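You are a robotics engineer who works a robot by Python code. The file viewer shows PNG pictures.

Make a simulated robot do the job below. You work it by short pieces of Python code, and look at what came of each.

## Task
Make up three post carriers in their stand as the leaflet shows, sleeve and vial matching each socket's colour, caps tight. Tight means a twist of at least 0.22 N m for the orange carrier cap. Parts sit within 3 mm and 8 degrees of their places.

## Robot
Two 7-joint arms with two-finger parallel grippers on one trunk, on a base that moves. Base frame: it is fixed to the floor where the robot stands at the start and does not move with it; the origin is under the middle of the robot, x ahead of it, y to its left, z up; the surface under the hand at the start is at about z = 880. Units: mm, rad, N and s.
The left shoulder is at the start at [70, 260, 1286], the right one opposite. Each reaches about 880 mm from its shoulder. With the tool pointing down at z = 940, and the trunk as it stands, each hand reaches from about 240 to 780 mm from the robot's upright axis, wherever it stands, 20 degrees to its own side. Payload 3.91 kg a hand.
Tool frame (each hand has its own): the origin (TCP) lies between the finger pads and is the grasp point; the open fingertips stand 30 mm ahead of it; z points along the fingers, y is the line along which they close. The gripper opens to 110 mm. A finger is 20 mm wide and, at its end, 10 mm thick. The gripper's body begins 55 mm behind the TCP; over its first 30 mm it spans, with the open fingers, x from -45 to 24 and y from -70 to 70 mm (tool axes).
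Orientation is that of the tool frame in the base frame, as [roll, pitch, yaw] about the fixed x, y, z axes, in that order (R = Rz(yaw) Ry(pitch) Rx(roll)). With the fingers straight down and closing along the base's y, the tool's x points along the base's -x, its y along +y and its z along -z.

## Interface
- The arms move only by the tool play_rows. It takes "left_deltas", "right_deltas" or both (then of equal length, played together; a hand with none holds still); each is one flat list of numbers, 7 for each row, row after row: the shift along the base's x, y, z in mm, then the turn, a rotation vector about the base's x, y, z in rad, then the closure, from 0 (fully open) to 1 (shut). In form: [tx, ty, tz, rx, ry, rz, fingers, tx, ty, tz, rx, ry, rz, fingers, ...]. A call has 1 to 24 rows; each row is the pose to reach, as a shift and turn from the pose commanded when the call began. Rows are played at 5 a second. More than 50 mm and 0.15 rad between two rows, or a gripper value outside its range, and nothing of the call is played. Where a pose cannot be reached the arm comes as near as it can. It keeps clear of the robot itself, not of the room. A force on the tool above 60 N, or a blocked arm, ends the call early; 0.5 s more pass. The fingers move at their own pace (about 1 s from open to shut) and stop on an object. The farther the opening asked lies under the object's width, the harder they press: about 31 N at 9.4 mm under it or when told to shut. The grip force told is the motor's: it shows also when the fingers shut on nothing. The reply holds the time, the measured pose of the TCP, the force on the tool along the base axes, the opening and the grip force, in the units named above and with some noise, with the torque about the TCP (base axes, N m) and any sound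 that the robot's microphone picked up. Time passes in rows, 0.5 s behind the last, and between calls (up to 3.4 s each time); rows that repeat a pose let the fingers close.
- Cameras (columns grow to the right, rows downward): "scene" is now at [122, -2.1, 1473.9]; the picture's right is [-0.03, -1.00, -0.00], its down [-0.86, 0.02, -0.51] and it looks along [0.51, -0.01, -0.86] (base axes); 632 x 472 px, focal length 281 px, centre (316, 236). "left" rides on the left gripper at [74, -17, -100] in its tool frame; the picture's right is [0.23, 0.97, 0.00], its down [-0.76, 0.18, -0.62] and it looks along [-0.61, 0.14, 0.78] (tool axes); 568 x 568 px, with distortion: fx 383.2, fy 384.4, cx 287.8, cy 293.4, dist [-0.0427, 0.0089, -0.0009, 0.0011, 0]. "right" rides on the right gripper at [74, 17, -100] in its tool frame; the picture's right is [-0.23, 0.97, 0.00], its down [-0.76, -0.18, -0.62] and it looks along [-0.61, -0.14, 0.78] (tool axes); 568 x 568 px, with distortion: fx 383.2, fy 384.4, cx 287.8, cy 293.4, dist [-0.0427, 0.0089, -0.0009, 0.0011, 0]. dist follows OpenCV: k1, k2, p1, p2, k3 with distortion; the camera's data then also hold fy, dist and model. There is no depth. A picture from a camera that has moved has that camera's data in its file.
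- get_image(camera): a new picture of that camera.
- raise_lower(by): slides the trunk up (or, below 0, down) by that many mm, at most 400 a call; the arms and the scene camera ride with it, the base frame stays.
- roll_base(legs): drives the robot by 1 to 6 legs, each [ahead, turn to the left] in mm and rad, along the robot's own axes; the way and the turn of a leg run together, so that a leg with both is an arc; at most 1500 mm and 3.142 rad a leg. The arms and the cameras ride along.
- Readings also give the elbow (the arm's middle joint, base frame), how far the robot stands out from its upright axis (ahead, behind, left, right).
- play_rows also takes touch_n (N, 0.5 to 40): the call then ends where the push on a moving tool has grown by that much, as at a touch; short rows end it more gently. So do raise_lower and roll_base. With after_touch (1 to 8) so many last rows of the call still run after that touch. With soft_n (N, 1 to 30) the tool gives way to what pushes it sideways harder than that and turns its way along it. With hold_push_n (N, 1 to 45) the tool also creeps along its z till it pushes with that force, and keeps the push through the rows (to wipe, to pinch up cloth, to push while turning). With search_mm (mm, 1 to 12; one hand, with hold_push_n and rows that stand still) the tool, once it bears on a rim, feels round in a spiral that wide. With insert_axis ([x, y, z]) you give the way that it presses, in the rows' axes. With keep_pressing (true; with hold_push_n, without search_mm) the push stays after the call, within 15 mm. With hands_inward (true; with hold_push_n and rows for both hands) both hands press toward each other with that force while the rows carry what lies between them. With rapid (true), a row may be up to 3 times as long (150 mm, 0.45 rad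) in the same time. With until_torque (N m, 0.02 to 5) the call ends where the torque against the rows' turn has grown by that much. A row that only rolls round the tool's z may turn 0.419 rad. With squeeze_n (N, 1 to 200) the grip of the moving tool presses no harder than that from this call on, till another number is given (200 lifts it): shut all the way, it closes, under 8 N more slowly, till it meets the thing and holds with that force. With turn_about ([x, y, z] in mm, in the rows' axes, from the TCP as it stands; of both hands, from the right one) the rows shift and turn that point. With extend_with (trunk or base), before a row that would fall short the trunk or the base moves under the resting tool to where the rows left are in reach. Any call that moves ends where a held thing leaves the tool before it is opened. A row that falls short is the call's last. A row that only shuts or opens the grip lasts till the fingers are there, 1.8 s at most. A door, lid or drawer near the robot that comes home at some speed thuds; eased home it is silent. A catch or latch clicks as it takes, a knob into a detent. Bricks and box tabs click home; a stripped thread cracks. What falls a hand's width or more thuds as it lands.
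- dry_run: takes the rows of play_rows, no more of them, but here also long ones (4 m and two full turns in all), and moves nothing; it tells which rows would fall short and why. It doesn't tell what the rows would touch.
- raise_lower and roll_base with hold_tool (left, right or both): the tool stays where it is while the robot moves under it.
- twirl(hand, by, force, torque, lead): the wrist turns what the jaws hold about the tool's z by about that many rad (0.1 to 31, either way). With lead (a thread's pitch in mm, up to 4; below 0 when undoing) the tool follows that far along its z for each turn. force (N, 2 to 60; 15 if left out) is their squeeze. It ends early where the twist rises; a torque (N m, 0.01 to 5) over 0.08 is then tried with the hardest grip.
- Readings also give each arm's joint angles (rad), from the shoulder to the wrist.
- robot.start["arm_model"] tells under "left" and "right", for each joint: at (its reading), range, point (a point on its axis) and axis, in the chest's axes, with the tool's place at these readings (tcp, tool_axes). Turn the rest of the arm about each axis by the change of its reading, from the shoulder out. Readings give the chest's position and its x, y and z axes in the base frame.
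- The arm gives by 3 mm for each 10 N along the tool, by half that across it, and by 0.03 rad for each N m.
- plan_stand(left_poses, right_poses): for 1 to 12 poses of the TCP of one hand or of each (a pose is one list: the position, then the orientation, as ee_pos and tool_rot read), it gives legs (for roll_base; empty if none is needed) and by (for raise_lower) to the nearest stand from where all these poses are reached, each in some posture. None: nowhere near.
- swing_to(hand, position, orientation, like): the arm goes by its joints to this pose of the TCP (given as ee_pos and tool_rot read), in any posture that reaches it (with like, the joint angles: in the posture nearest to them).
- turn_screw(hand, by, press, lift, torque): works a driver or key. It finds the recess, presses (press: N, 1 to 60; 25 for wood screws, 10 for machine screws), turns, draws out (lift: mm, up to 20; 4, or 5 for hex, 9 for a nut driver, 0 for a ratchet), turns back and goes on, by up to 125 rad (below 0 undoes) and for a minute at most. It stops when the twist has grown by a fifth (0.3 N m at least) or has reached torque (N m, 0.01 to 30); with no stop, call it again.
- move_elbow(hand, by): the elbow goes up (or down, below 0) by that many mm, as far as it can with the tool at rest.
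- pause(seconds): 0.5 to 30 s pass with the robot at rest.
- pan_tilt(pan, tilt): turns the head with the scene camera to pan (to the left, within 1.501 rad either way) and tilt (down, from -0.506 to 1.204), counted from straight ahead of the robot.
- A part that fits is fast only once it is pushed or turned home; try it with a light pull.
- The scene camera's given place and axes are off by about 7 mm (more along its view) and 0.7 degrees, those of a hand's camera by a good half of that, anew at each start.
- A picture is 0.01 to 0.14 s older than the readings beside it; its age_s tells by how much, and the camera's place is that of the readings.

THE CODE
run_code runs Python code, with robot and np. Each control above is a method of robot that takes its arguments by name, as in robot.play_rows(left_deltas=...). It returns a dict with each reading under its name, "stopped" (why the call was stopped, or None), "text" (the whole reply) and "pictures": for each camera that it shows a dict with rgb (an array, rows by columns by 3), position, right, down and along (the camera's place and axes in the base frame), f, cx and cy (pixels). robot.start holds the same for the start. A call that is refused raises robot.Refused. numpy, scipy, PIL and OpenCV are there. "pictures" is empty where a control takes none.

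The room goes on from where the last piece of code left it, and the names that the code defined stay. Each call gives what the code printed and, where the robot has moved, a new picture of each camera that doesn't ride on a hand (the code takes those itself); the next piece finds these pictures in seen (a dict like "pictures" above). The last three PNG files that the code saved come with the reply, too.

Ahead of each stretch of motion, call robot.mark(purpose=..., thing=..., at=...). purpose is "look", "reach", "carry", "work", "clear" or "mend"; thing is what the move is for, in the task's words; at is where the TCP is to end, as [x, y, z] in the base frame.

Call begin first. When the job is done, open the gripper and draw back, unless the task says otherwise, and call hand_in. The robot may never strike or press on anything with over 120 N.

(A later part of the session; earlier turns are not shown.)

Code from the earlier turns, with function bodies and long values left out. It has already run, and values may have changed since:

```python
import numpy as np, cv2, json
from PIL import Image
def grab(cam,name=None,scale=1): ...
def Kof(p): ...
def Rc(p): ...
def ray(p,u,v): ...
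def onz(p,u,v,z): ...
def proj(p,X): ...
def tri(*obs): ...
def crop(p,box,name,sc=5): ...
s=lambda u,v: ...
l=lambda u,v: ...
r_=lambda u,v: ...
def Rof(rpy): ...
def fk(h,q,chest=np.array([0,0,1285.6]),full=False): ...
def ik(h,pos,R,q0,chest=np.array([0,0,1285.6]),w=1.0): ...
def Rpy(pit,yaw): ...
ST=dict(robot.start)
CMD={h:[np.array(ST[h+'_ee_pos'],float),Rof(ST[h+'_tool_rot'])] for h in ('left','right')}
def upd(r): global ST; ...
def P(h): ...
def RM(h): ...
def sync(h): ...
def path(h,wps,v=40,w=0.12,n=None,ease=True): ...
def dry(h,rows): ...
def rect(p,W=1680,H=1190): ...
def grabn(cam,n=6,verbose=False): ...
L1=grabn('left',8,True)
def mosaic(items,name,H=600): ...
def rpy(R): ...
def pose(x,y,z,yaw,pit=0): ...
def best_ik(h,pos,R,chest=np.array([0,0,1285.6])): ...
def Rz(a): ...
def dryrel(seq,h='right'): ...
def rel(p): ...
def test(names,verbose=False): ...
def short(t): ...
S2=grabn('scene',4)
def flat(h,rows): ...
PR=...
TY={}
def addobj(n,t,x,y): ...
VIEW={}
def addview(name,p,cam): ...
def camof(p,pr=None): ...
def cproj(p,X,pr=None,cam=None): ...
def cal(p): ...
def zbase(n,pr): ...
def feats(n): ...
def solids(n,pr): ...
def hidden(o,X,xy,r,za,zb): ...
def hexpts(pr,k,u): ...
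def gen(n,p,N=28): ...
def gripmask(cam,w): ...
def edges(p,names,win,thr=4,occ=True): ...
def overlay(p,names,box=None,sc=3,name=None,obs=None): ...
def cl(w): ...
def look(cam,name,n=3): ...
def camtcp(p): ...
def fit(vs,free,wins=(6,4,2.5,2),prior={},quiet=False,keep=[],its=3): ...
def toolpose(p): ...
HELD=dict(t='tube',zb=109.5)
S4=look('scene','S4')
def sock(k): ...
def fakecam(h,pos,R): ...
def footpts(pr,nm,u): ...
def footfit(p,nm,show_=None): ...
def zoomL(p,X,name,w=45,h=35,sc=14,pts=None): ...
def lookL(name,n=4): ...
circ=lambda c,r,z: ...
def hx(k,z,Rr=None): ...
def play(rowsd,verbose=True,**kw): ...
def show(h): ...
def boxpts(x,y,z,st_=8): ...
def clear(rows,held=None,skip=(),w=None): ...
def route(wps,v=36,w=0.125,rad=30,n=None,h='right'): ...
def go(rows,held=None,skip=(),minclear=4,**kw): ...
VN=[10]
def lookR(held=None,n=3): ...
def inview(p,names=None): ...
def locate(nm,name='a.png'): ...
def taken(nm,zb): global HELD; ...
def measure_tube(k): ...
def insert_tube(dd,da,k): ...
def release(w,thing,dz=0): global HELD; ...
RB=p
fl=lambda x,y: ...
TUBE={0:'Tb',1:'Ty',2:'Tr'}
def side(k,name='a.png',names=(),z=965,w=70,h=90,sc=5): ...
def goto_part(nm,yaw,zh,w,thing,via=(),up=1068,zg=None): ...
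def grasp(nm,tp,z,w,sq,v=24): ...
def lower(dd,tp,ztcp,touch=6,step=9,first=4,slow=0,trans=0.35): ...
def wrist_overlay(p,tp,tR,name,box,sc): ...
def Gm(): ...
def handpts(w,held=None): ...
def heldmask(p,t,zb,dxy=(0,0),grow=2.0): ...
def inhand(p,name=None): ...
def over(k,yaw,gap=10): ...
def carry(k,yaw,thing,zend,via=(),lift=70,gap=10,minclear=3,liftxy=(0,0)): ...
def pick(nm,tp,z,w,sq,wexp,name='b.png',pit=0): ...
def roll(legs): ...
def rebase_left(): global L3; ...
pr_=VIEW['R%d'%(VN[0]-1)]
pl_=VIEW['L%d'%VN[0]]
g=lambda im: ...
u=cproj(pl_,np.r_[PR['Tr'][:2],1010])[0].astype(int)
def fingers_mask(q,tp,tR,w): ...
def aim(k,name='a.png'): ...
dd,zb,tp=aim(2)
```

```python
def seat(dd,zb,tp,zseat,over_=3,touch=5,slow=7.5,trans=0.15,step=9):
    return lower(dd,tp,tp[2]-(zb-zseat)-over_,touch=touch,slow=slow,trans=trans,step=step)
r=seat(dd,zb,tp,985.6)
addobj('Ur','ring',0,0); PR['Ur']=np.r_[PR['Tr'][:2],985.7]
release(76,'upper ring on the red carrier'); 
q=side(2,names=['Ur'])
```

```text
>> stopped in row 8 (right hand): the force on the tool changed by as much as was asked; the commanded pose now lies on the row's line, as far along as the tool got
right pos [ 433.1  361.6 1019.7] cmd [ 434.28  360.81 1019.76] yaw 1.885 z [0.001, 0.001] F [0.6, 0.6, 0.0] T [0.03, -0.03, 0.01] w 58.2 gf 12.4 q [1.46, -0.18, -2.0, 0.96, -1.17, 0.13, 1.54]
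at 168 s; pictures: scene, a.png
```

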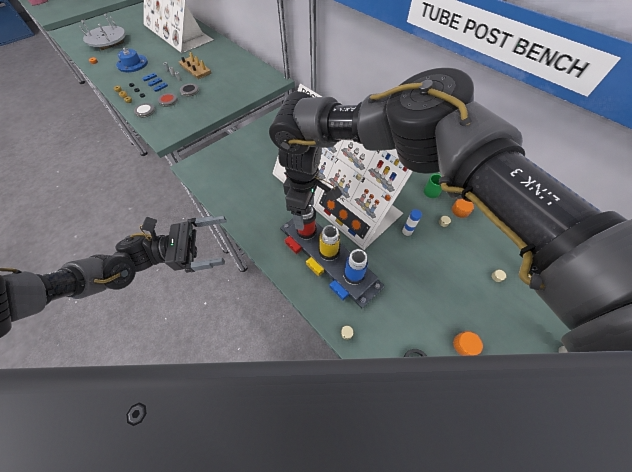

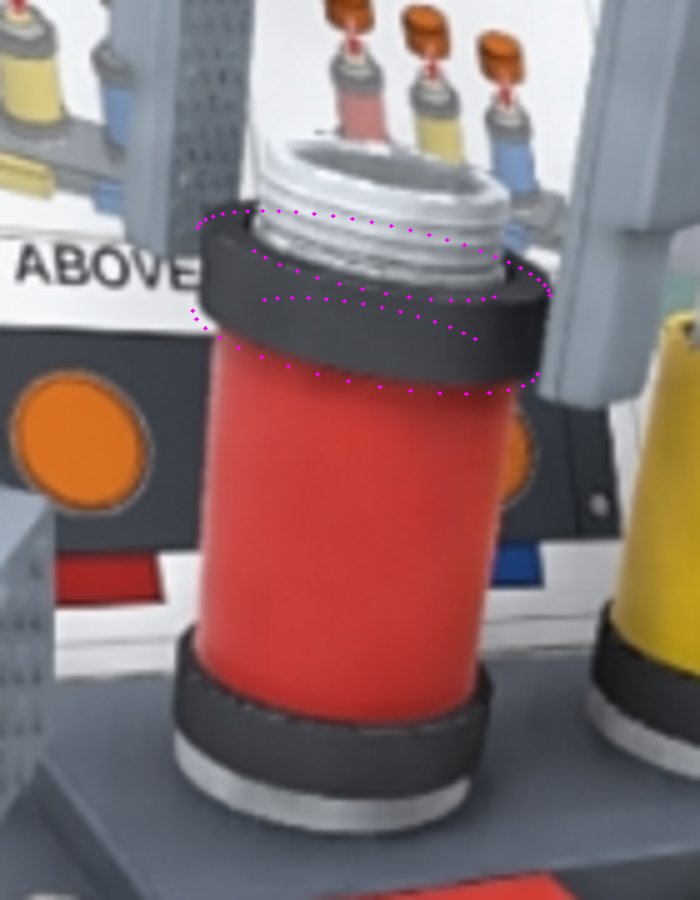

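```python
PR['Ur'][2]=987.2; CMD['right'][0]=CMD['right'][0]-[0,0,.5]
Y=-4.72
goto_part('R6',Y,948,78,'upper ring for the yellow carrier',via=[((475,150,1070),-4.5),((620,-230,1040),-4.7)],up=1070)
p,tp,ok=locate('R6','c.png'); assert ok
pick('R6',tp,913.6,76,14,58.4,None)
carry(1,-4.4,'upper ring onto the yellow carrier',1021,via=[((610,-230,1040),-4.65),((465,110,1078),-4.45)],lift=70)
dd,zb,tp=aim(1)
```

```text
24 rows; clear {'Ur': (8.1, 0), 'Tr': (16.6, 0), 'Sr': (18.0, 0)} | every row is in reach
right pos [ 689.4 -374.4  949. ] cmd [ 691.83 -377.16  948.  ] yaw 1.568 z [-0.005, 0.004] F [0.1, -0.1, -0.1] T [0.01, 0.02, 0.0] w 77.5 gf 0.0 q [1.26, 1.36, -2.15, 1.16, -0.71, 0.25, 0.61]
R6 [ 692.07 -377.  ] moved [0.24 0.16] edge pts 74 med 0.21 | tool [ 690.04 -376.7   948.64] cmd-tool [ 1.79 -0.46 -0.64] tilt [-5.   4.2]
clear {'table': (3.3, 2), 'R6': (8.0, 2)}
right pos [ 687.4 -375.   912.5] cmd [ 692.52 -377.12  913.28] yaw 1.562 z [-0.006, -0.001] F [0.3, 0.0, -0.1] T [-0.02, 0.03, -0.02] w 58.5 gf 8.0 q [1.12, 1.28, -2.14, 1.09, -0.59, 0.29, 0.67]
in hand [ 1.13  0.4  32.42] pts 61 med 0.18
22 rows; clear {'table': (11.8, 0), 'Ty': (12.3, 21)} | every row is in reach
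right pos [ 413.2  270.  1056.1] cmd [ 416.61  269.14 1055.52] yaw 1.884 z [-0.002, 0.005] F [0.1, 0.1, -0.3] T [0.0, 0.01, 0.02] w 58.5 gf 12.0 q [1.54, 0.08, -1.92, 1.58, -1.22, -0.04, 1.85]
in hand [ 0.92  0.3  32.62] pts 57 med 0.16
tube [416.76 268.04 890.3 ] | part [ 412.75  269.88 1024.31] (hand camera alone [ 412.72  269.69 1024.36] ) | shift [ 4.01 -1.85] cmd-tool [ 3.77 -1.61 -1.22] tilt [-2.2  6.7]
at 180 s; pictures: scene, c.png, a.png
```

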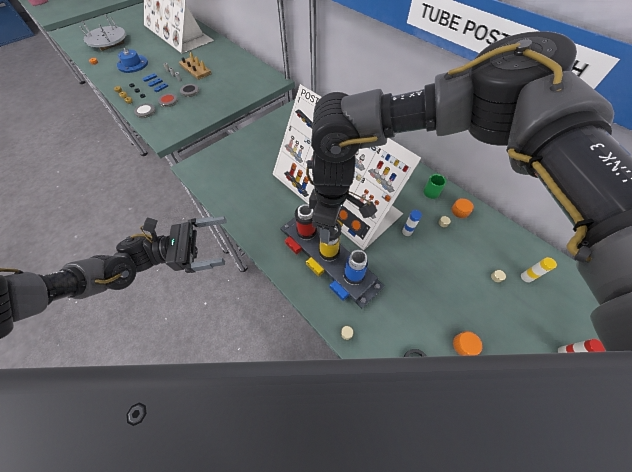

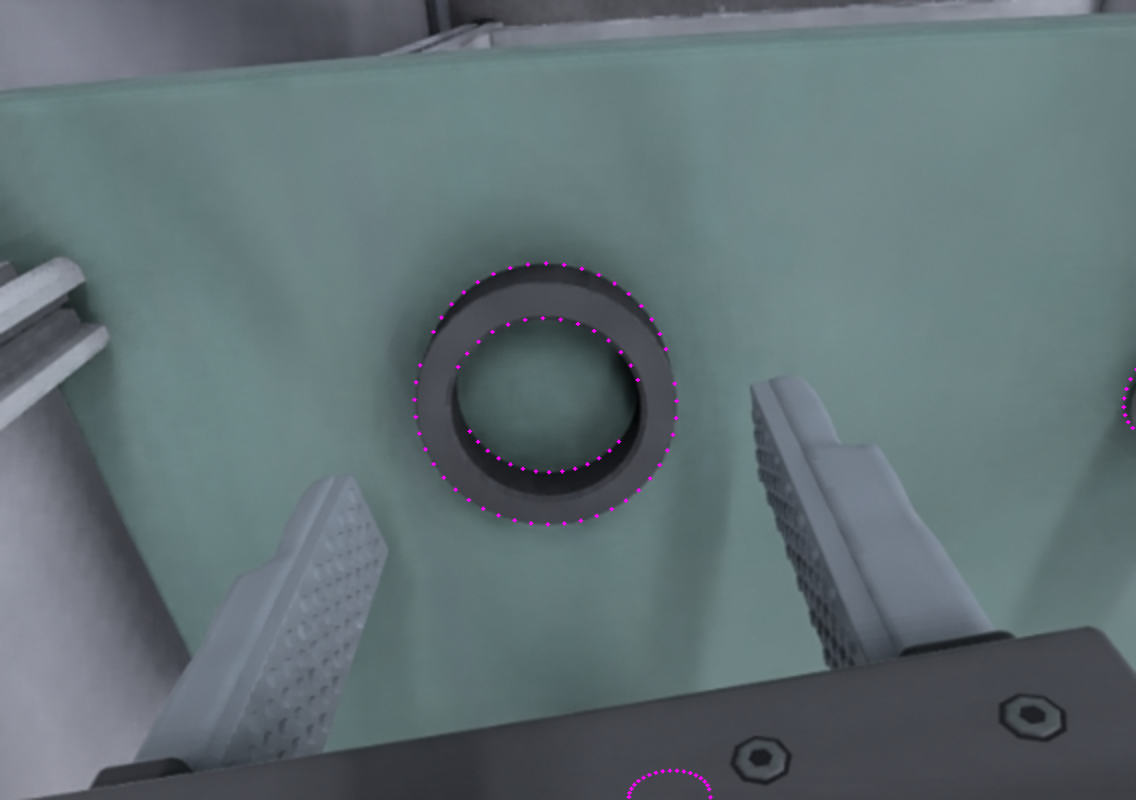

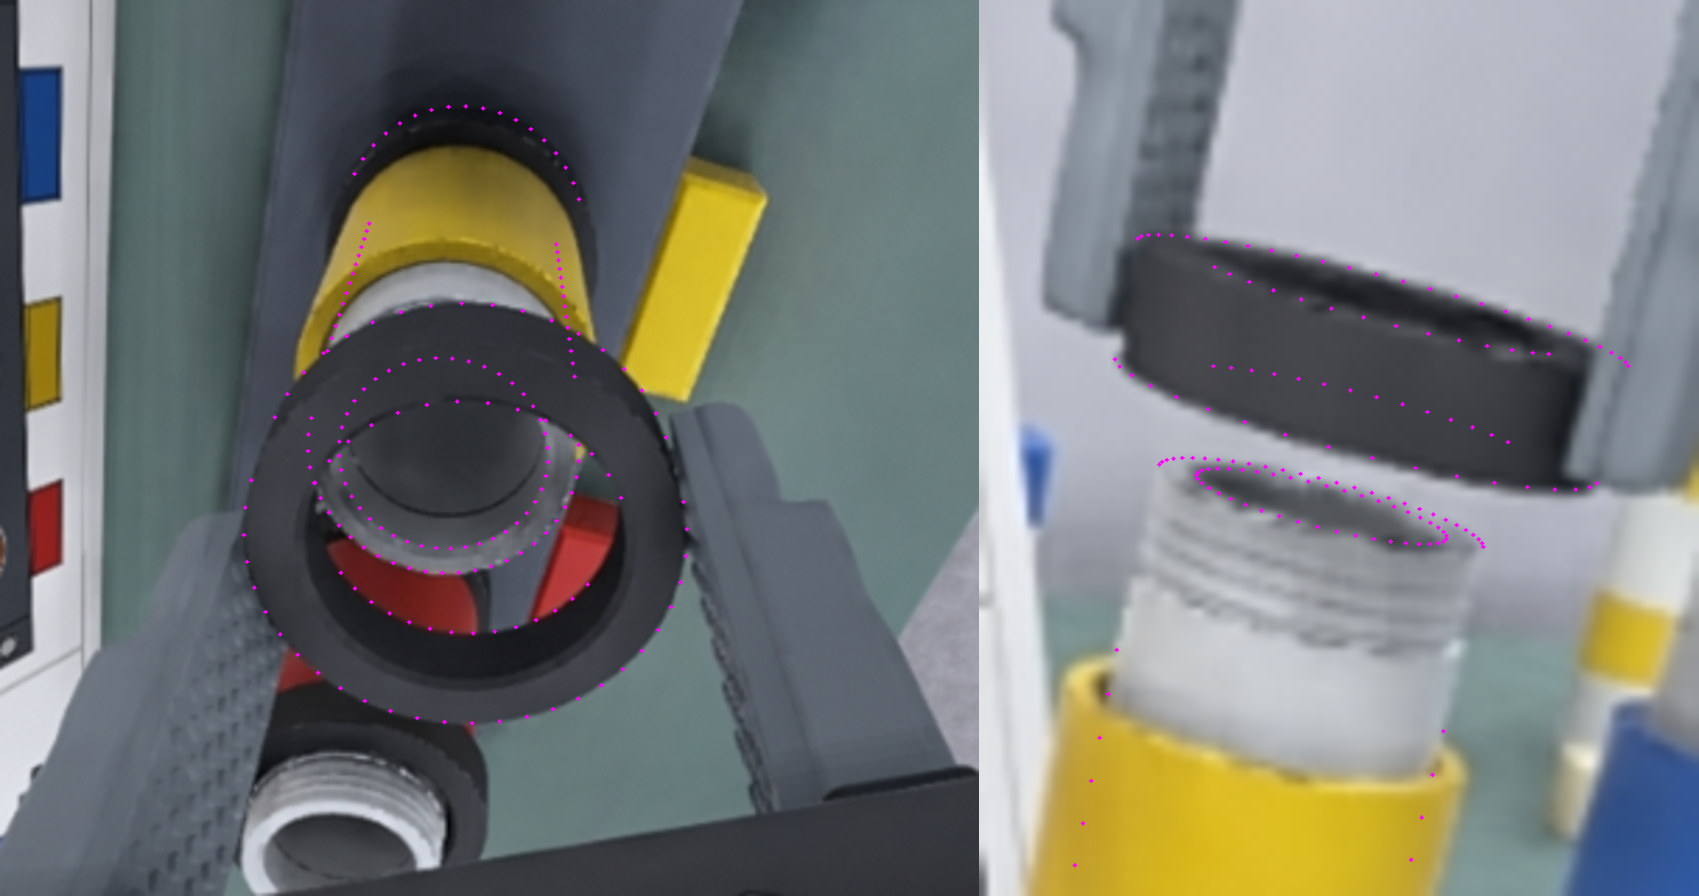

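```python
r=seat(dd,zb,tp,987.0,over_=2.5,trans=0.25,step=7)
addobj('Uy','ring',0,0); PR['Uy']=np.r_[PR['Ty'][:2],987.2]
print('ring bottom',P('right')[2]-HELD['zb']); assert P('right')[2]-HELD['zb']<992
release(76,'upper ring on the yellow carrier'); 
q=side(1,names=['Uy'])
```

```text
>> stopped in row 9 (right hand): the force on the tool changed by as much as was asked; the commanded pose now lies on the row's line, as far along as the tool got
right pos [ 417.6  267.4 1020.3] cmd [ 416.84  268.9  1020.31] yaw 1.884 z [-0.004, 0.004] F [0.8, 1.5, -0.6] T [-0.03, 0.02, 0.02] w 58.5 gf 11.9 q [1.47, 0.07, -1.95, 1.51, -1.17, -0.08, 1.8]
ring bottom 987.679595550576
at 183 s; pictures: scene, a.png
```

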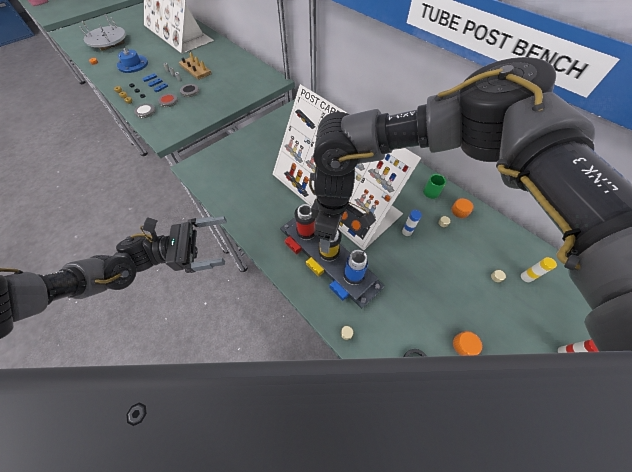

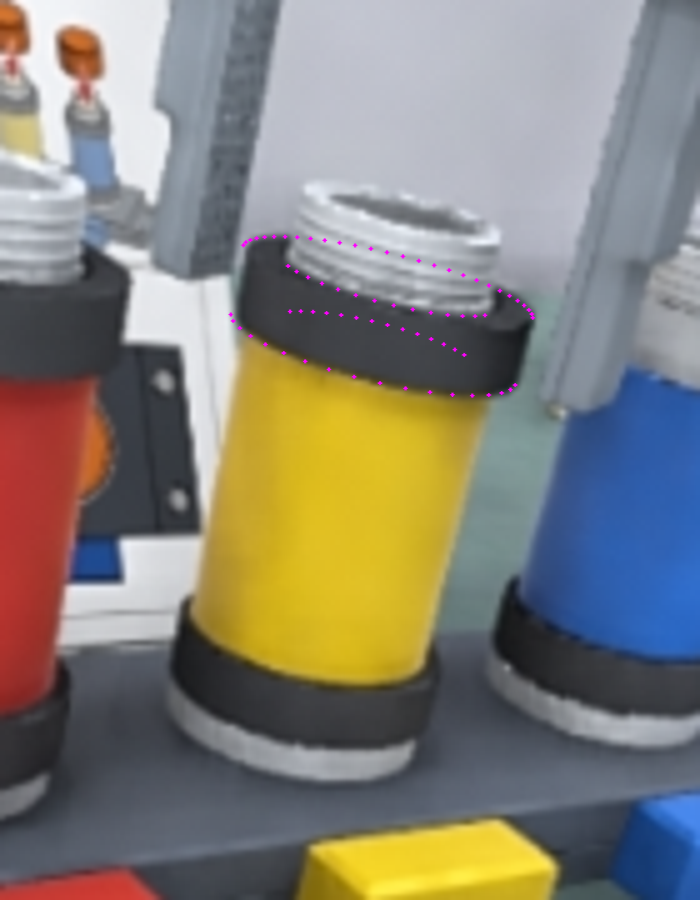

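```python
Y=-4.1; p0,Rg=CMD['right']; robot.mark(purpose='reach',thing='upper ring for the blue carrier',at=[305,-63,913])
rows=route([(np.r_[p0[:2],1072],Rg,cl(76)),((410,110,1062),-4.25,cl(78)),((345,-20,975),Y,cl(78)),(np.r_[PR['R1']+[3,3],948],Y,cl(78)),(np.r_[PR['R1'],944],Y,cl(78))],v=38,rad=24)
print(dry('right',rows+[(np.r_[PR['R1'],913],Rpy(0,Y),.3)]))
r=go(rows)
p,tp,ok=locate('R1','c.png')
```

```text
every row is in reach
13 rows; clear {'Uy': (8.1, 0), 'Ty': (16.6, 0), 'Sy': (18.6, 0), 'Tb': (23.4, 3), 'R1': (23.6, 12)} | every row is in reach
right pos [304.8 -62.3 942.9] cmd [305.66 -62.74 944.  ] yaw 2.181 z [-0.004, -0.0] F [0.0, 0.2, -0.5] T [0.01, 0.01, 0.01] w 77.3 gf 0.0 q [1.09, 0.49, -2.24, 2.38, -1.22, -0.93, 1.92]
R1 [305.59 -61.45] moved [-0.07  1.28] edge pts 72 med 0.23 | tool [304.74 -59.76 943.06] cmd-tool [ 0.92 -2.98  0.94] tilt [-3.3 -0.3]
at 186 s; pictures: scene, c.png
```

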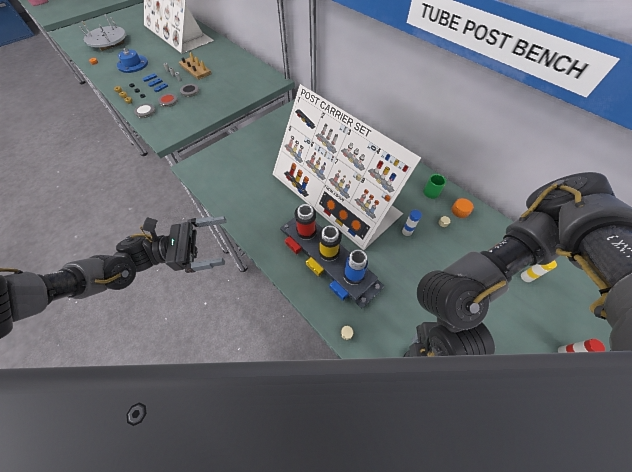

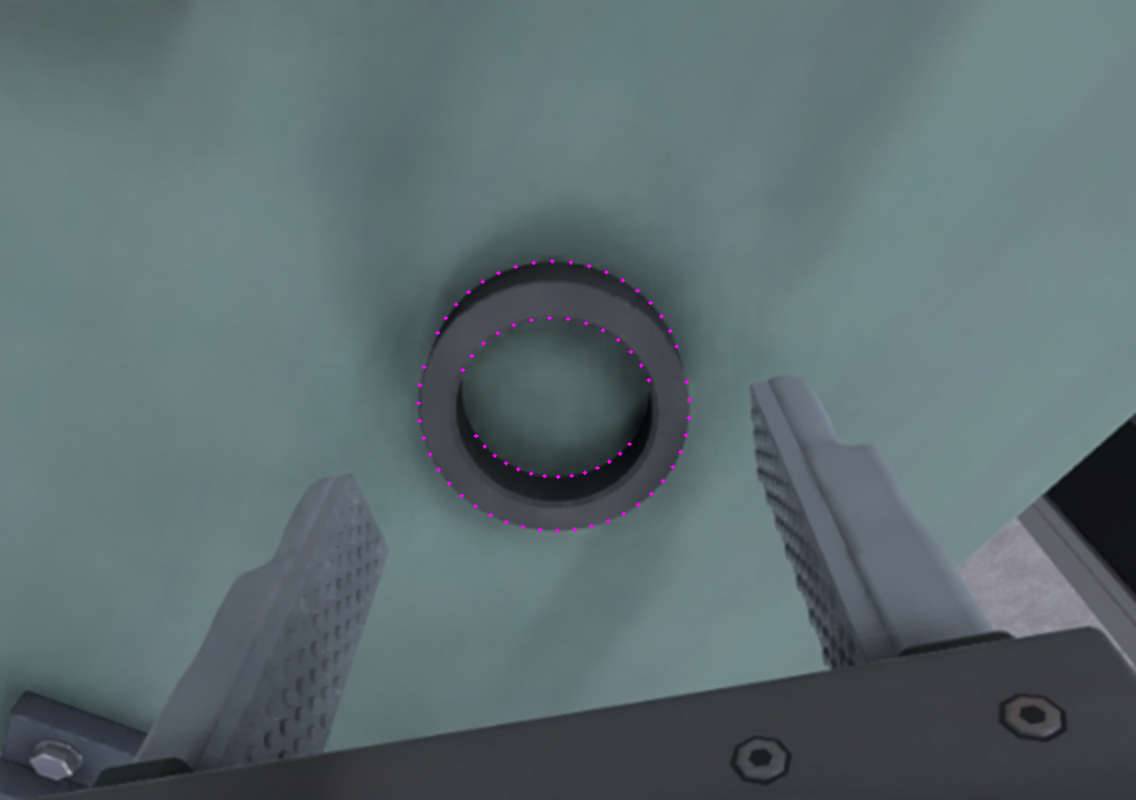

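```python
assert ok
CMD['right'][0]=CMD['right'][0]-[0.3,-1.0,0]
pick('R1',tp,913.6,76,14,58.4,None)
carry(0,-4.2,'upper ring onto the blue carrier',1021,via=[((385,85,1072),-4.15)],lift=32,liftxy=(8,8))
dd,zb,tp=aim(0)
```

```text
clear {'table': (4.1, 2), 'R1': (8.3, 2)}
right pos [306.8 -61.7 912.9] cmd [305.75 -61.95 914.07] yaw 2.184 z [-0.001, -0.006] F [0.1, -0.6, 1.2] T [-0.01, 0.0, -0.02] w 57.1 gf 11.7 q [1.01, 0.56, -2.19, 2.27, -1.12, -0.94, 1.7]
in hand [ 0.01  0.4  33.15] pts 55 med 0.14
11 rows; clear {'table': (10.7, 0), 'Tb': (12.8, 10)} | every row is in reach
right pos [ 401.2  175.6 1054.4] cmd [ 399.68  175.04 1056.25] yaw 2.079 z [-0.001, 0.001] F [-0.5, -0.1, -0.2] T [0.05, 0.03, 0.0] w 56.9 gf 11.9 q [1.58, 0.24, -2.0, 1.98, -1.17, -0.16, 1.85]
in hand [-0.08  0.3  33.23] pts 60 med 0.18
tube [399.09 174.24 890.3 ] | part [ 399.24  176.14 1022.07] (hand camera alone [ 399.05  176.46 1021.74] ) | shift [-0.15 -1.9 ] cmd-tool [ 0.1  -1.25  1.21] tilt [-2.5  1.7]
at 191 s; pictures: scene, a.png
```

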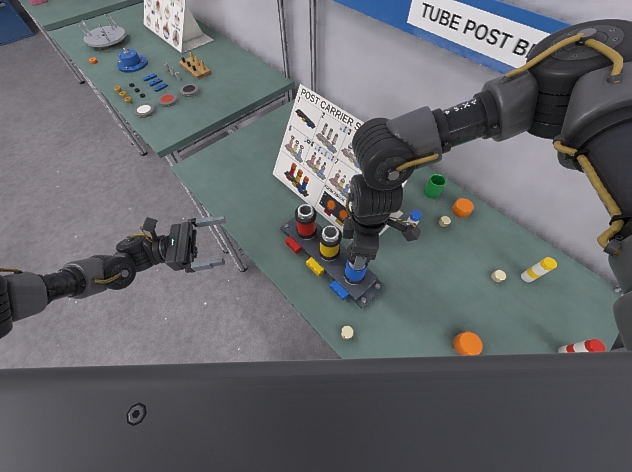

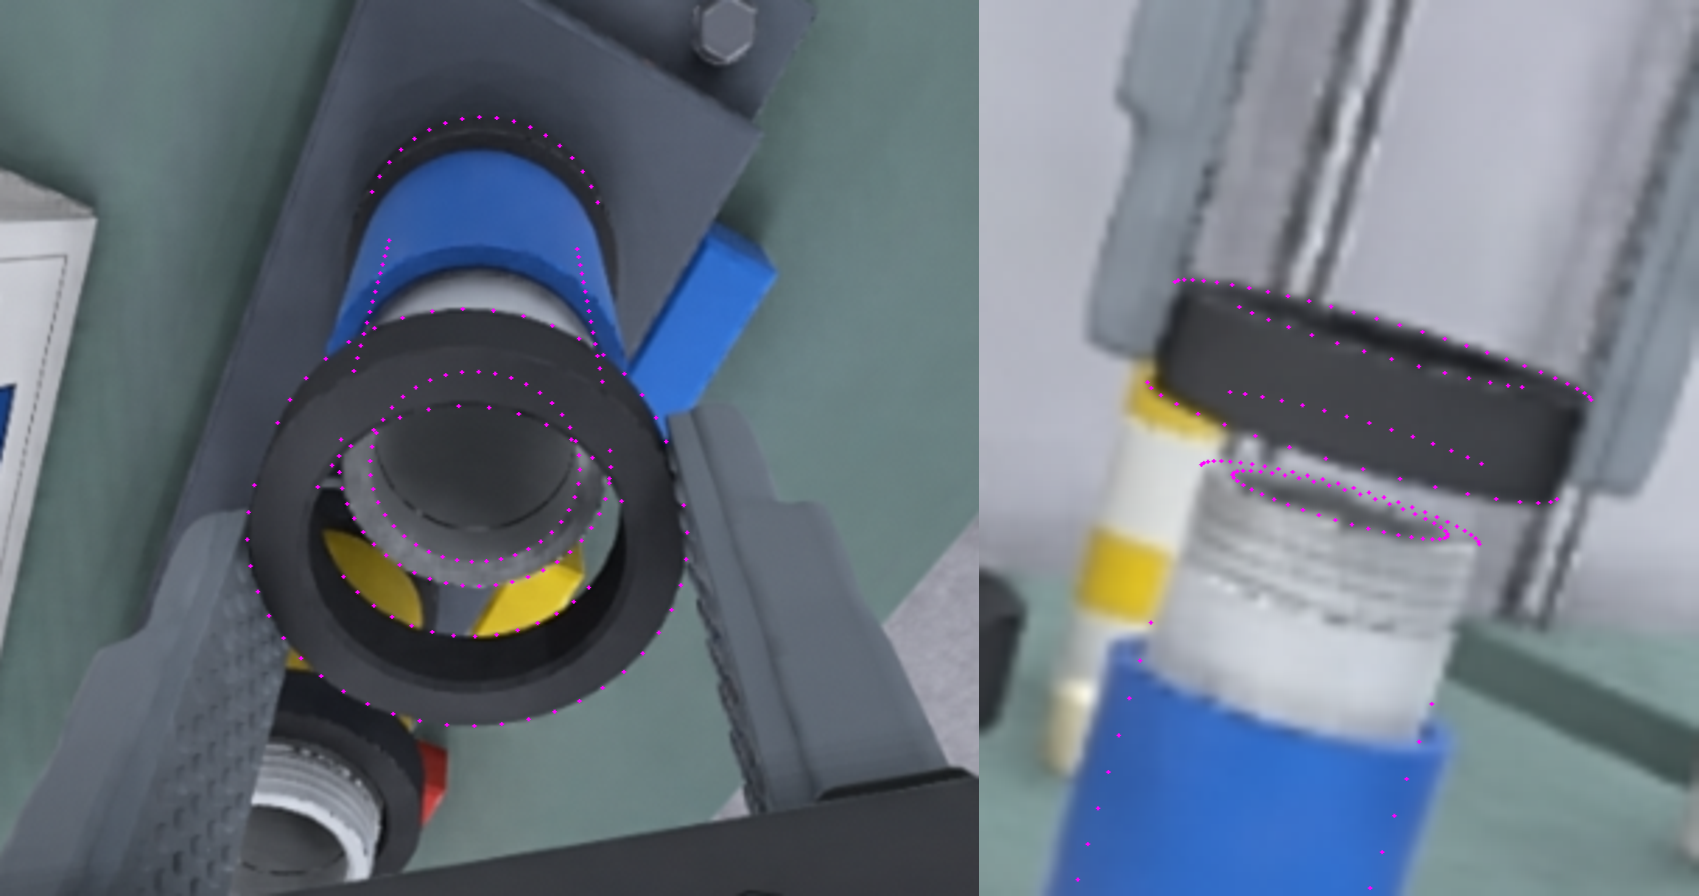

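```python
r=seat(dd,zb,tp,987.0,over_=2.5,trans=0.45,step=8)
addobj('Ub','ring',0,0); PR['Ub']=np.r_[PR['Tb'][:2],987.2]
print('ring bottom',P('right')[2]-HELD['zb']); assert P('right')[2]-HELD['zb']<992
release(76,'upper ring on the blue carrier'); 
q=side(0,names=['Ub'])
print(tri((cal(S2),550/2.5-.5,243/2.5-.5),(cal(S4),1088/2.6-.5,400/2.6-.5),(cal(L1) if 'name' in L1 else L1,0,668/3)))
print(tri((cal(S2),550/2.5-.5,243/2.5-.5),(cal(S4),1088/2.6-.5,400/2.6-.5)))
sv=CMD['right']
for pit in (0,-0.15,-0.25,-0.35):
    for Y in (-4.5,-4.72,-4.9):
        R_=Rpy(pit,Y); g_=np.r_[PR['vb'],968]-R_@[0,0,24]; CMD['right']=[g_+[0,0,40],R_]
        print(pit,Y,clear([(g_+[0,0,20],R_,cl(48)),(g_,R_,cl(48))]))
CMD['right']=sv
```

```text
>> stopped in row 8 (right hand): the force on the tool changed by as much as was asked; the commanded pose now lies on the row's line, as far along as the tool got
right pos [ 402.4  173.1 1022. ] cmd [ 399.43  174.39 1021.98] yaw 2.079 z [-0.004, 0.002] F [-0.8, 0.6, 0.4] T [0.02, 0.03, 0.01] w 56.9 gf 12.0 q [1.5, 0.24, -2.03, 1.92, -1.14, -0.21, 1.79]
ring bottom 988.7705666423851
(array([ 641.78,  172.08, 1142.33]), [0.7, 1.9, 1.3])
(array([ 647.11,  174.18, 1138.56]), [1.1, 1.1])
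0 -4.5 {'leaflet': (0.3, 0), 'vb': (9.1, 1)}
0 -4.72 {'leaflet': (0.2, 0), 'vb': (9.1, 1)}
0 -4.9 {'leaflet': (0.0, 0), 'vb': (9.1, 1)}
-0.15 -4.5 {'vb': (9.1, 1), 'leaflet': (12.9, 0)}
-0.15 -4.72 {'vb': (9.1, 1), 'leaflet': (15.2, 0)}
-0.15 -4.9 {'vb': (9.1, 1), 'leaflet': (12.0, 1)}
-0.25 -4.5 {'vb': (9.1, 1), 'leaflet': (24.1, 0)}
-0.25 -4.72 {'vb': (9.1, 1), 'leaflet': (23.4, 0)}
-0.25 -4.9 {'vb': (9.1, 1), 'leaflet': (20.7, 1)}
-0.35 -4.5 {'vb': (9.1, 1)}
-0.35 -4.72 {'vb': (9.1, 1)}
-0.35 -4.9 {'vb': (9.1, 1)}
at 194 s; pictures: scene, a.png
```

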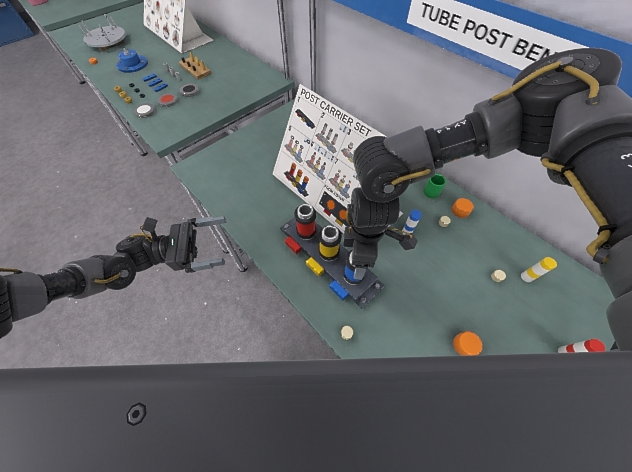

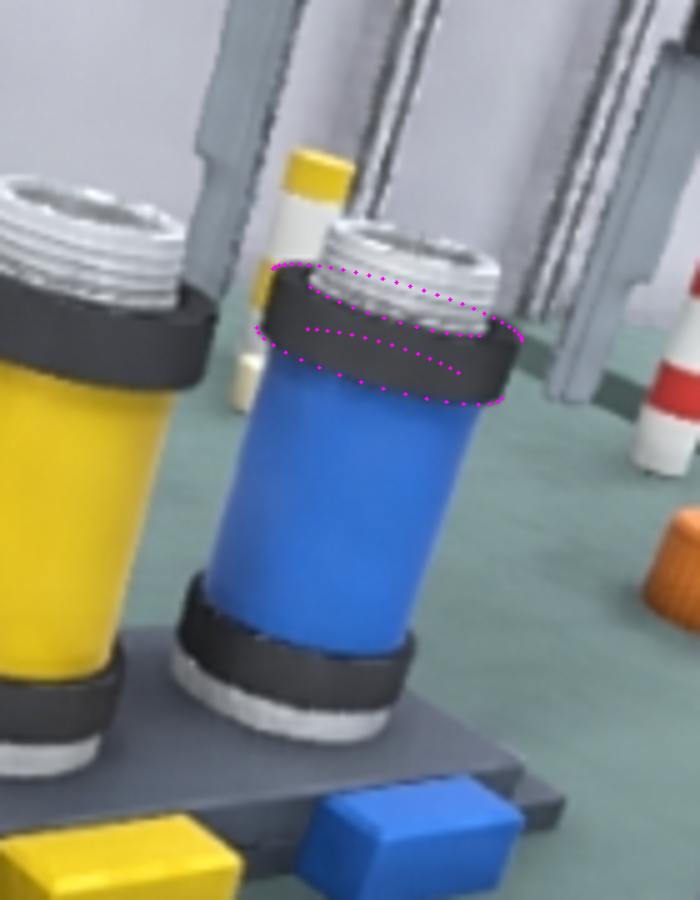

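```python
CMD['right'][0]=CMD['right'][0]+[0.7,0,-0.5]
def vial_tcp(nm,R_,over_=11): return np.r_[PR[nm][:2],973.3-over_]-R_@[0,0,30]+R_@[0,0,0]
def grasp_at(tgt,tp,w,sq,v=20):
    p0,Rg=CMD['right']; e=p0-tp; tg=tgt+e*[.35,.35,.5]
    rows=route([(tg,Rg,cl(w))],v=v)+[(tg,Rg,1.0)]
    print('clear',clear(rows[:-1])); return play({'right':rows},squeeze_n=sq)
Y=-4.6; Rv=Rpy(-0.3,Y); g_=vial_tcp('vb',Rv)+Rpy(0,Y)@[-1.5,0,0]; hov=g_-Rv@[0,0,34]
p0,Rg=CMD['right']; robot.mark(purpose='reach',thing='blue vial',at=g_.round().tolist())
rows=route([(np.r_[p0[:2],1072],Rg,cl(76)),((520,75,1068),Rpy(-0.2,-4.5),cl(60)),(hov-Rv@[0,0,22],Rv,cl(50)),(hov,Rv,cl(50))],v=36,rad=24)
r=go(rows,minclear=7)
p,tp,ok=locate('vb','c.png')
```

```text
11 rows; clear {'Ub': (7.5, 0), 'Tb': (15.9, 0), 'Sb': (18.1, 0), 'vb': (24.7, 10)} | every row is in reach
right pos [ 629.4  104.8 1024.4] cmd [ 627.49  106.72 1023.44] yaw 1.682 z [-0.036, 0.29] F [-0.3, 1.2, -0.2] T [-0.02, 0.01, -0.03] w 49.8 gf 0.1 q [1.46, 0.78, -1.95, 1.58, -0.82, -0.01, 1.33]
vb [626.06 124.37] moved [0.52 0.34] edge pts 72 med 0.46 | tool [ 628.8   105.2  1025.03] cmd-tool [-1.31  1.52 -1.59] tilt [-36.4 292.2]
at 197 s; pictures: scene, c.png
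```

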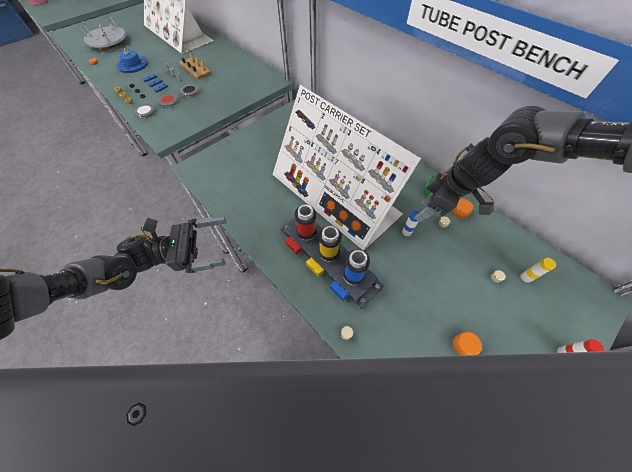

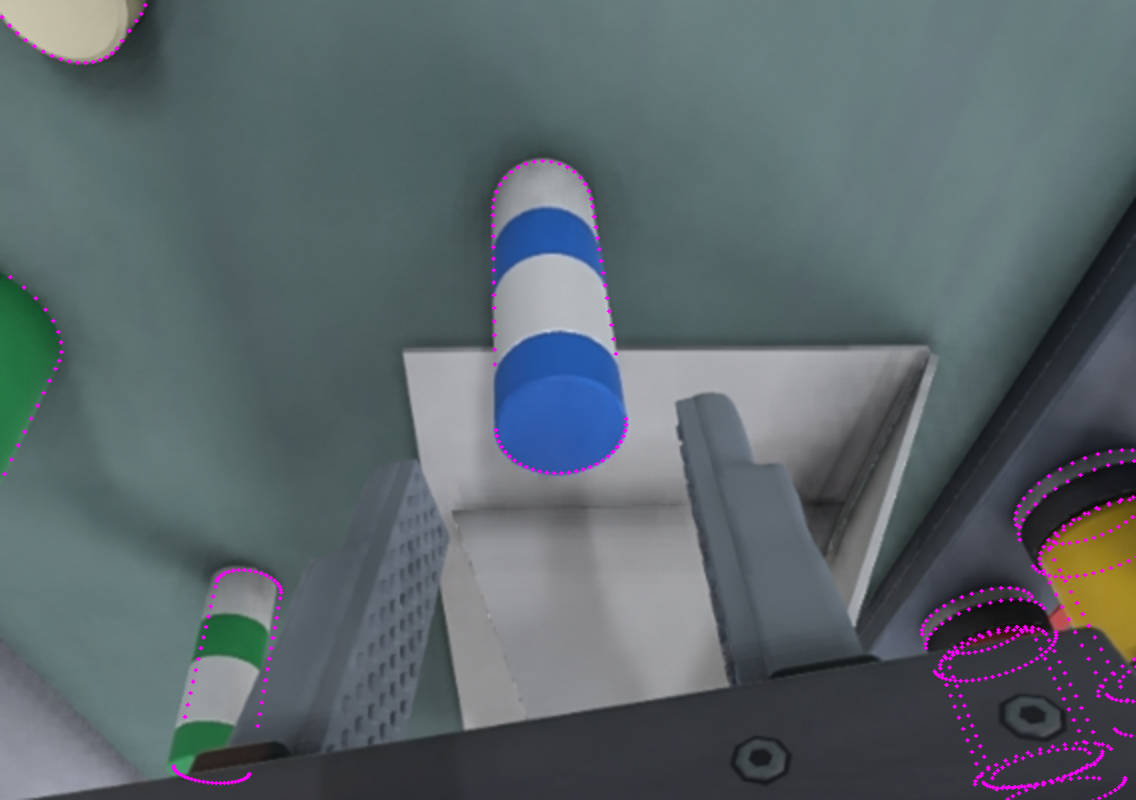

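```python
pv=p
fit([(pv,['vb','vg','p2','slg']),(RB,['vb','vg','p2','slg','c3'])],['vb','vg',('vial',[0,1,2]),'v_'+pv['name'],'v_'+RB['name']],wins=(8,5,3,2))
tp=toolpose(pv)[0]; VT=PR['z0'][0]+PR['vial'][1]; print(VT)
def vial_tcp(nm,R_,over_=11): return np.r_[PR[nm][:2],VT-over_]-R_@[0,0,30]
g_=vial_tcp('vb',Rv)+Rpy(0,Y)@[-1.5,0,0]
r=grasp_at(g_,tp,48,10); assert abs(r['right_width']-29)<3
lev=Rpy(0,Y).T@(np.r_[PR['vb'],PR['z0'][0]]-g_)
taken('vb',lev[2]); HELD.update(wins=(10,6,3,2),pit=-0.3,dxy=lev[:2]); print(lev); inhand(lookR(),'b.png')
```

```text
vb [625.62 123.77] +- [0.22 0.28]
vg [796.05 284.29] +- [0.29 0.53]
vial [14.99 94.06 14.93 14.  ] +- [0.1  0.3  0.18]
v_R78 [-0.49  0.59 -0.34  0.43  0.15  0.19] +- [0.33 0.37 0.39 1.12 0.98 1.  ]
v_R23 [-1.46 -0.42 -0.41  0.99 -1.47 -1.01] +- [0.37 0.37 0.36 0.96 0.97 0.96]
n 415 median 0.19 inl 0.95
973.689610385538
clear {'vb': (8.9, 3)}
right pos [626.8 114.6 990.8] cmd [626.19 116.98 990.37] yaw 1.684 z [-0.034, 0.293] F [-0.4, 0.6, 0.0] T [0.02, 0.0, 0.04] w 29.3 gf 8.8 q [1.41, 0.73, -1.98, 1.5, -0.75, -0.01, 1.31]
[ -7.37   0.   111.72]
in hand [ -9.43  -0.35 110.61] pts 57 med 0.26
at 200 s; pictures: scene, b.png
```

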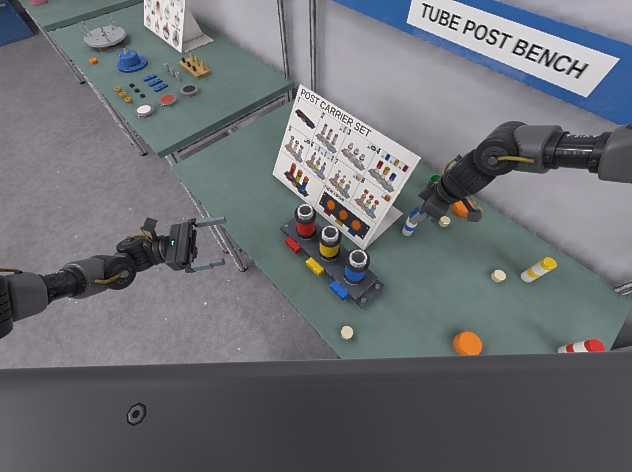

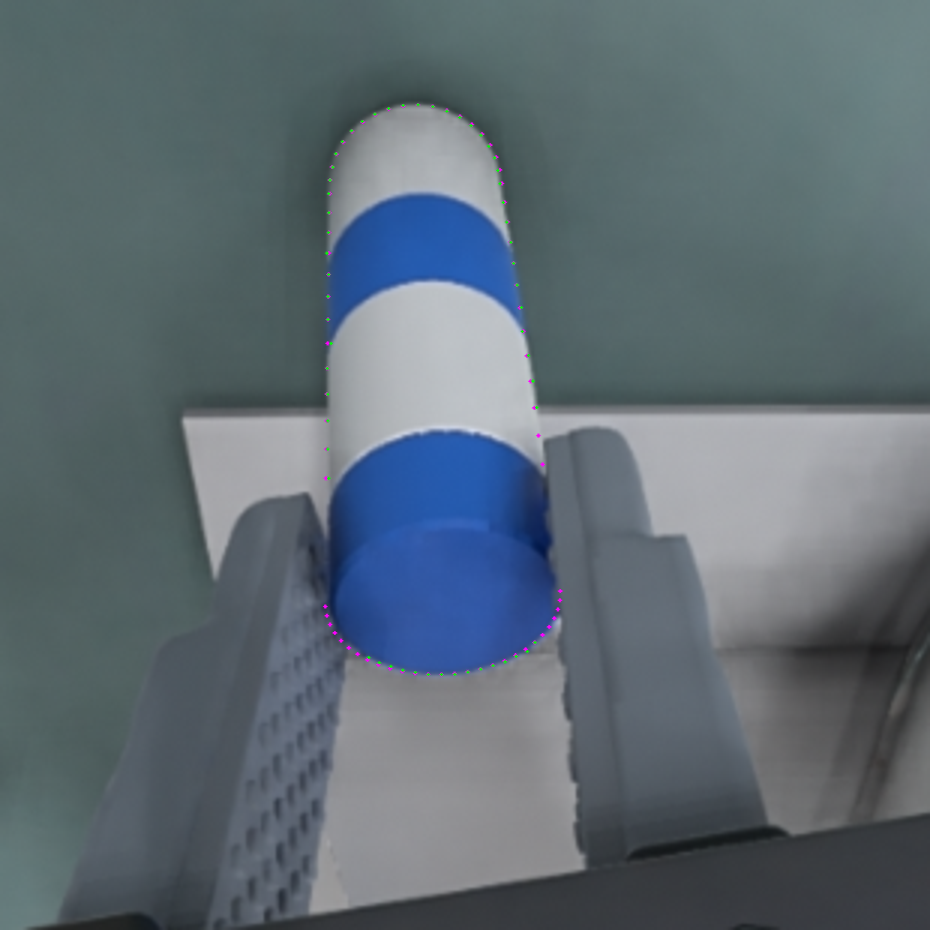

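```python
carry(0,-4.5,'blue vial into the blue carrier',1045,via=[((505,100,1140),-4.55)],lift=45,liftxy=(-8,-18),minclear=6)
dd,zb,tp=aim(0)
```

```text
11 rows; clear {'table': (9.2, 0), 'Tb': (9.9, 10), 'Ub': (23.1, 10)} | every row is in reach
right pos [ 401.3  165.8 1134.4] cmd [ 400.73  164.95 1133.71] yaw 1.779 z [-0.062, 0.289] F [0.4, -0.1, -1.3] T [0.01, -0.02, 0.01] w 29.3 gf 8.2 q [1.68, 0.49, -1.88, 2.27, -1.07, -0.26, 2.17]
in hand [ -9.13  -0.36 110.3 ] pts 57 med 0.26
tube [399.16 173.91 890.3 ] | part [ 399.73  173.87 1024.69] (hand camera alone [ 399.51  174.4  1023.61] ) | shift [-0.57  0.04] cmd-tool [-0.52 -0.52 -0.76] tilt [-60.  287.6]
at 202 s; pictures: scene, a.png
```

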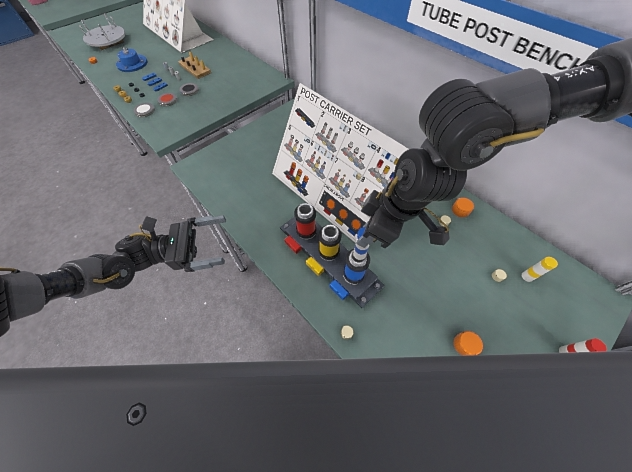

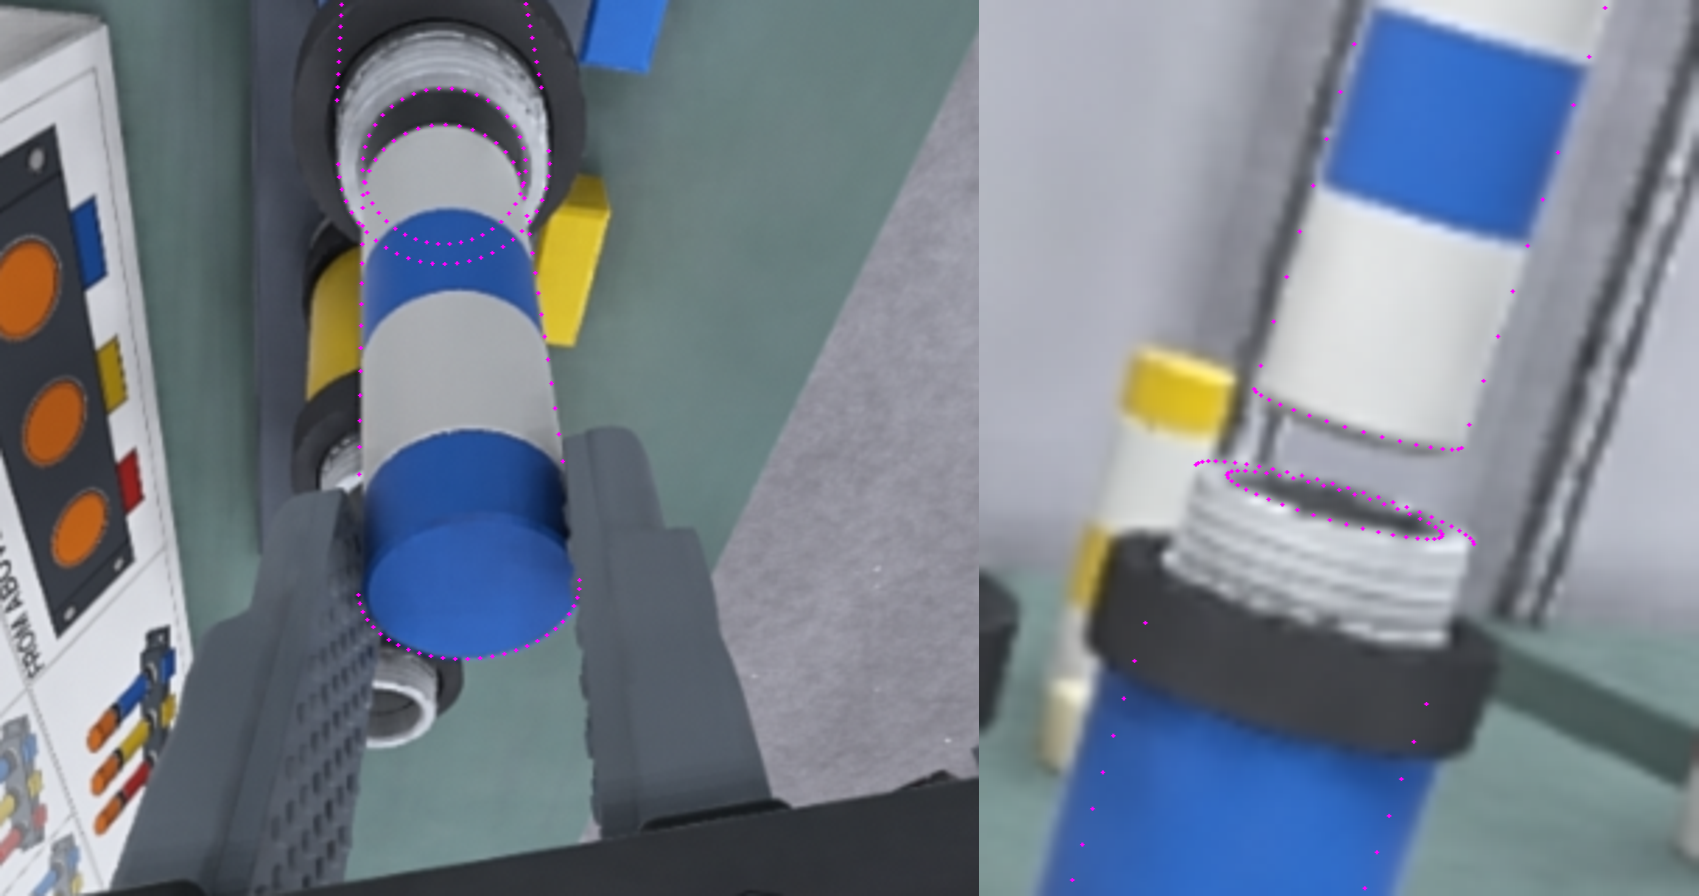

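```python
r=lower(dd,tp,1046.8,touch=3.5,trans=0.4,step=8,slow=5)
q=side(0,z=1010,h=60,sc=6)
```

```text
right pos [ 401.9  163.8 1044.9] cmd [ 400.68  165.51 1046.8 ] yaw 1.779 z [-0.061, 0.291] F [0.0, 1.1, -1.5] T [0.08, 0.01, 0.0] w 29.3 gf 8.7 q [1.46, 0.49, -1.95, 2.13, -0.96, -0.44, 1.96]
at 206 s; pictures: scene, a.png
```

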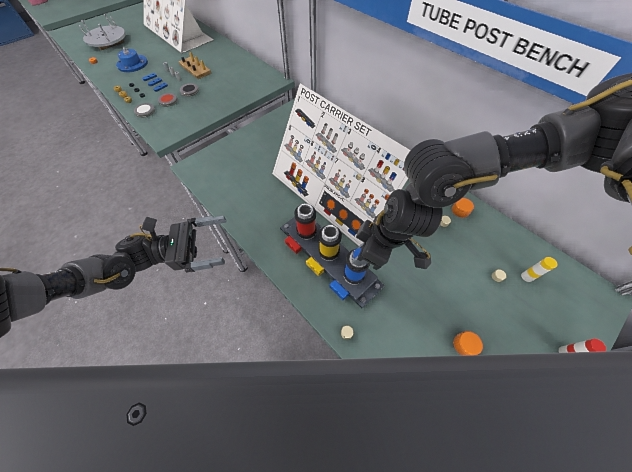

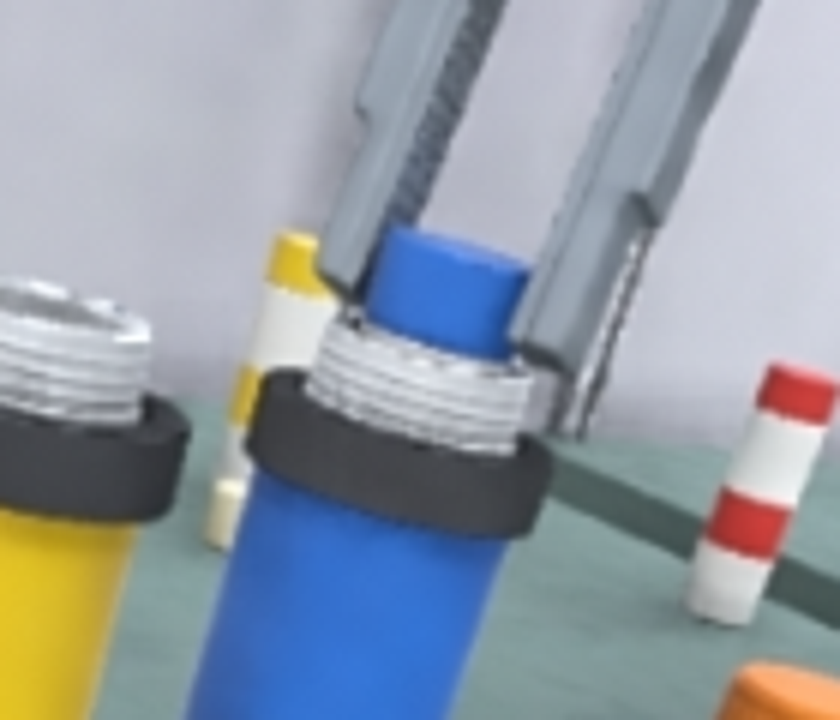

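```python
release(48,'blue vial')
q=side(0,z=1010,h=60,sc=6)
p=lookR(); crop(p,(170,120,400,340),'b.png',4)
```

```text
at 207 s; pictures: scene, a.png, b.png
```

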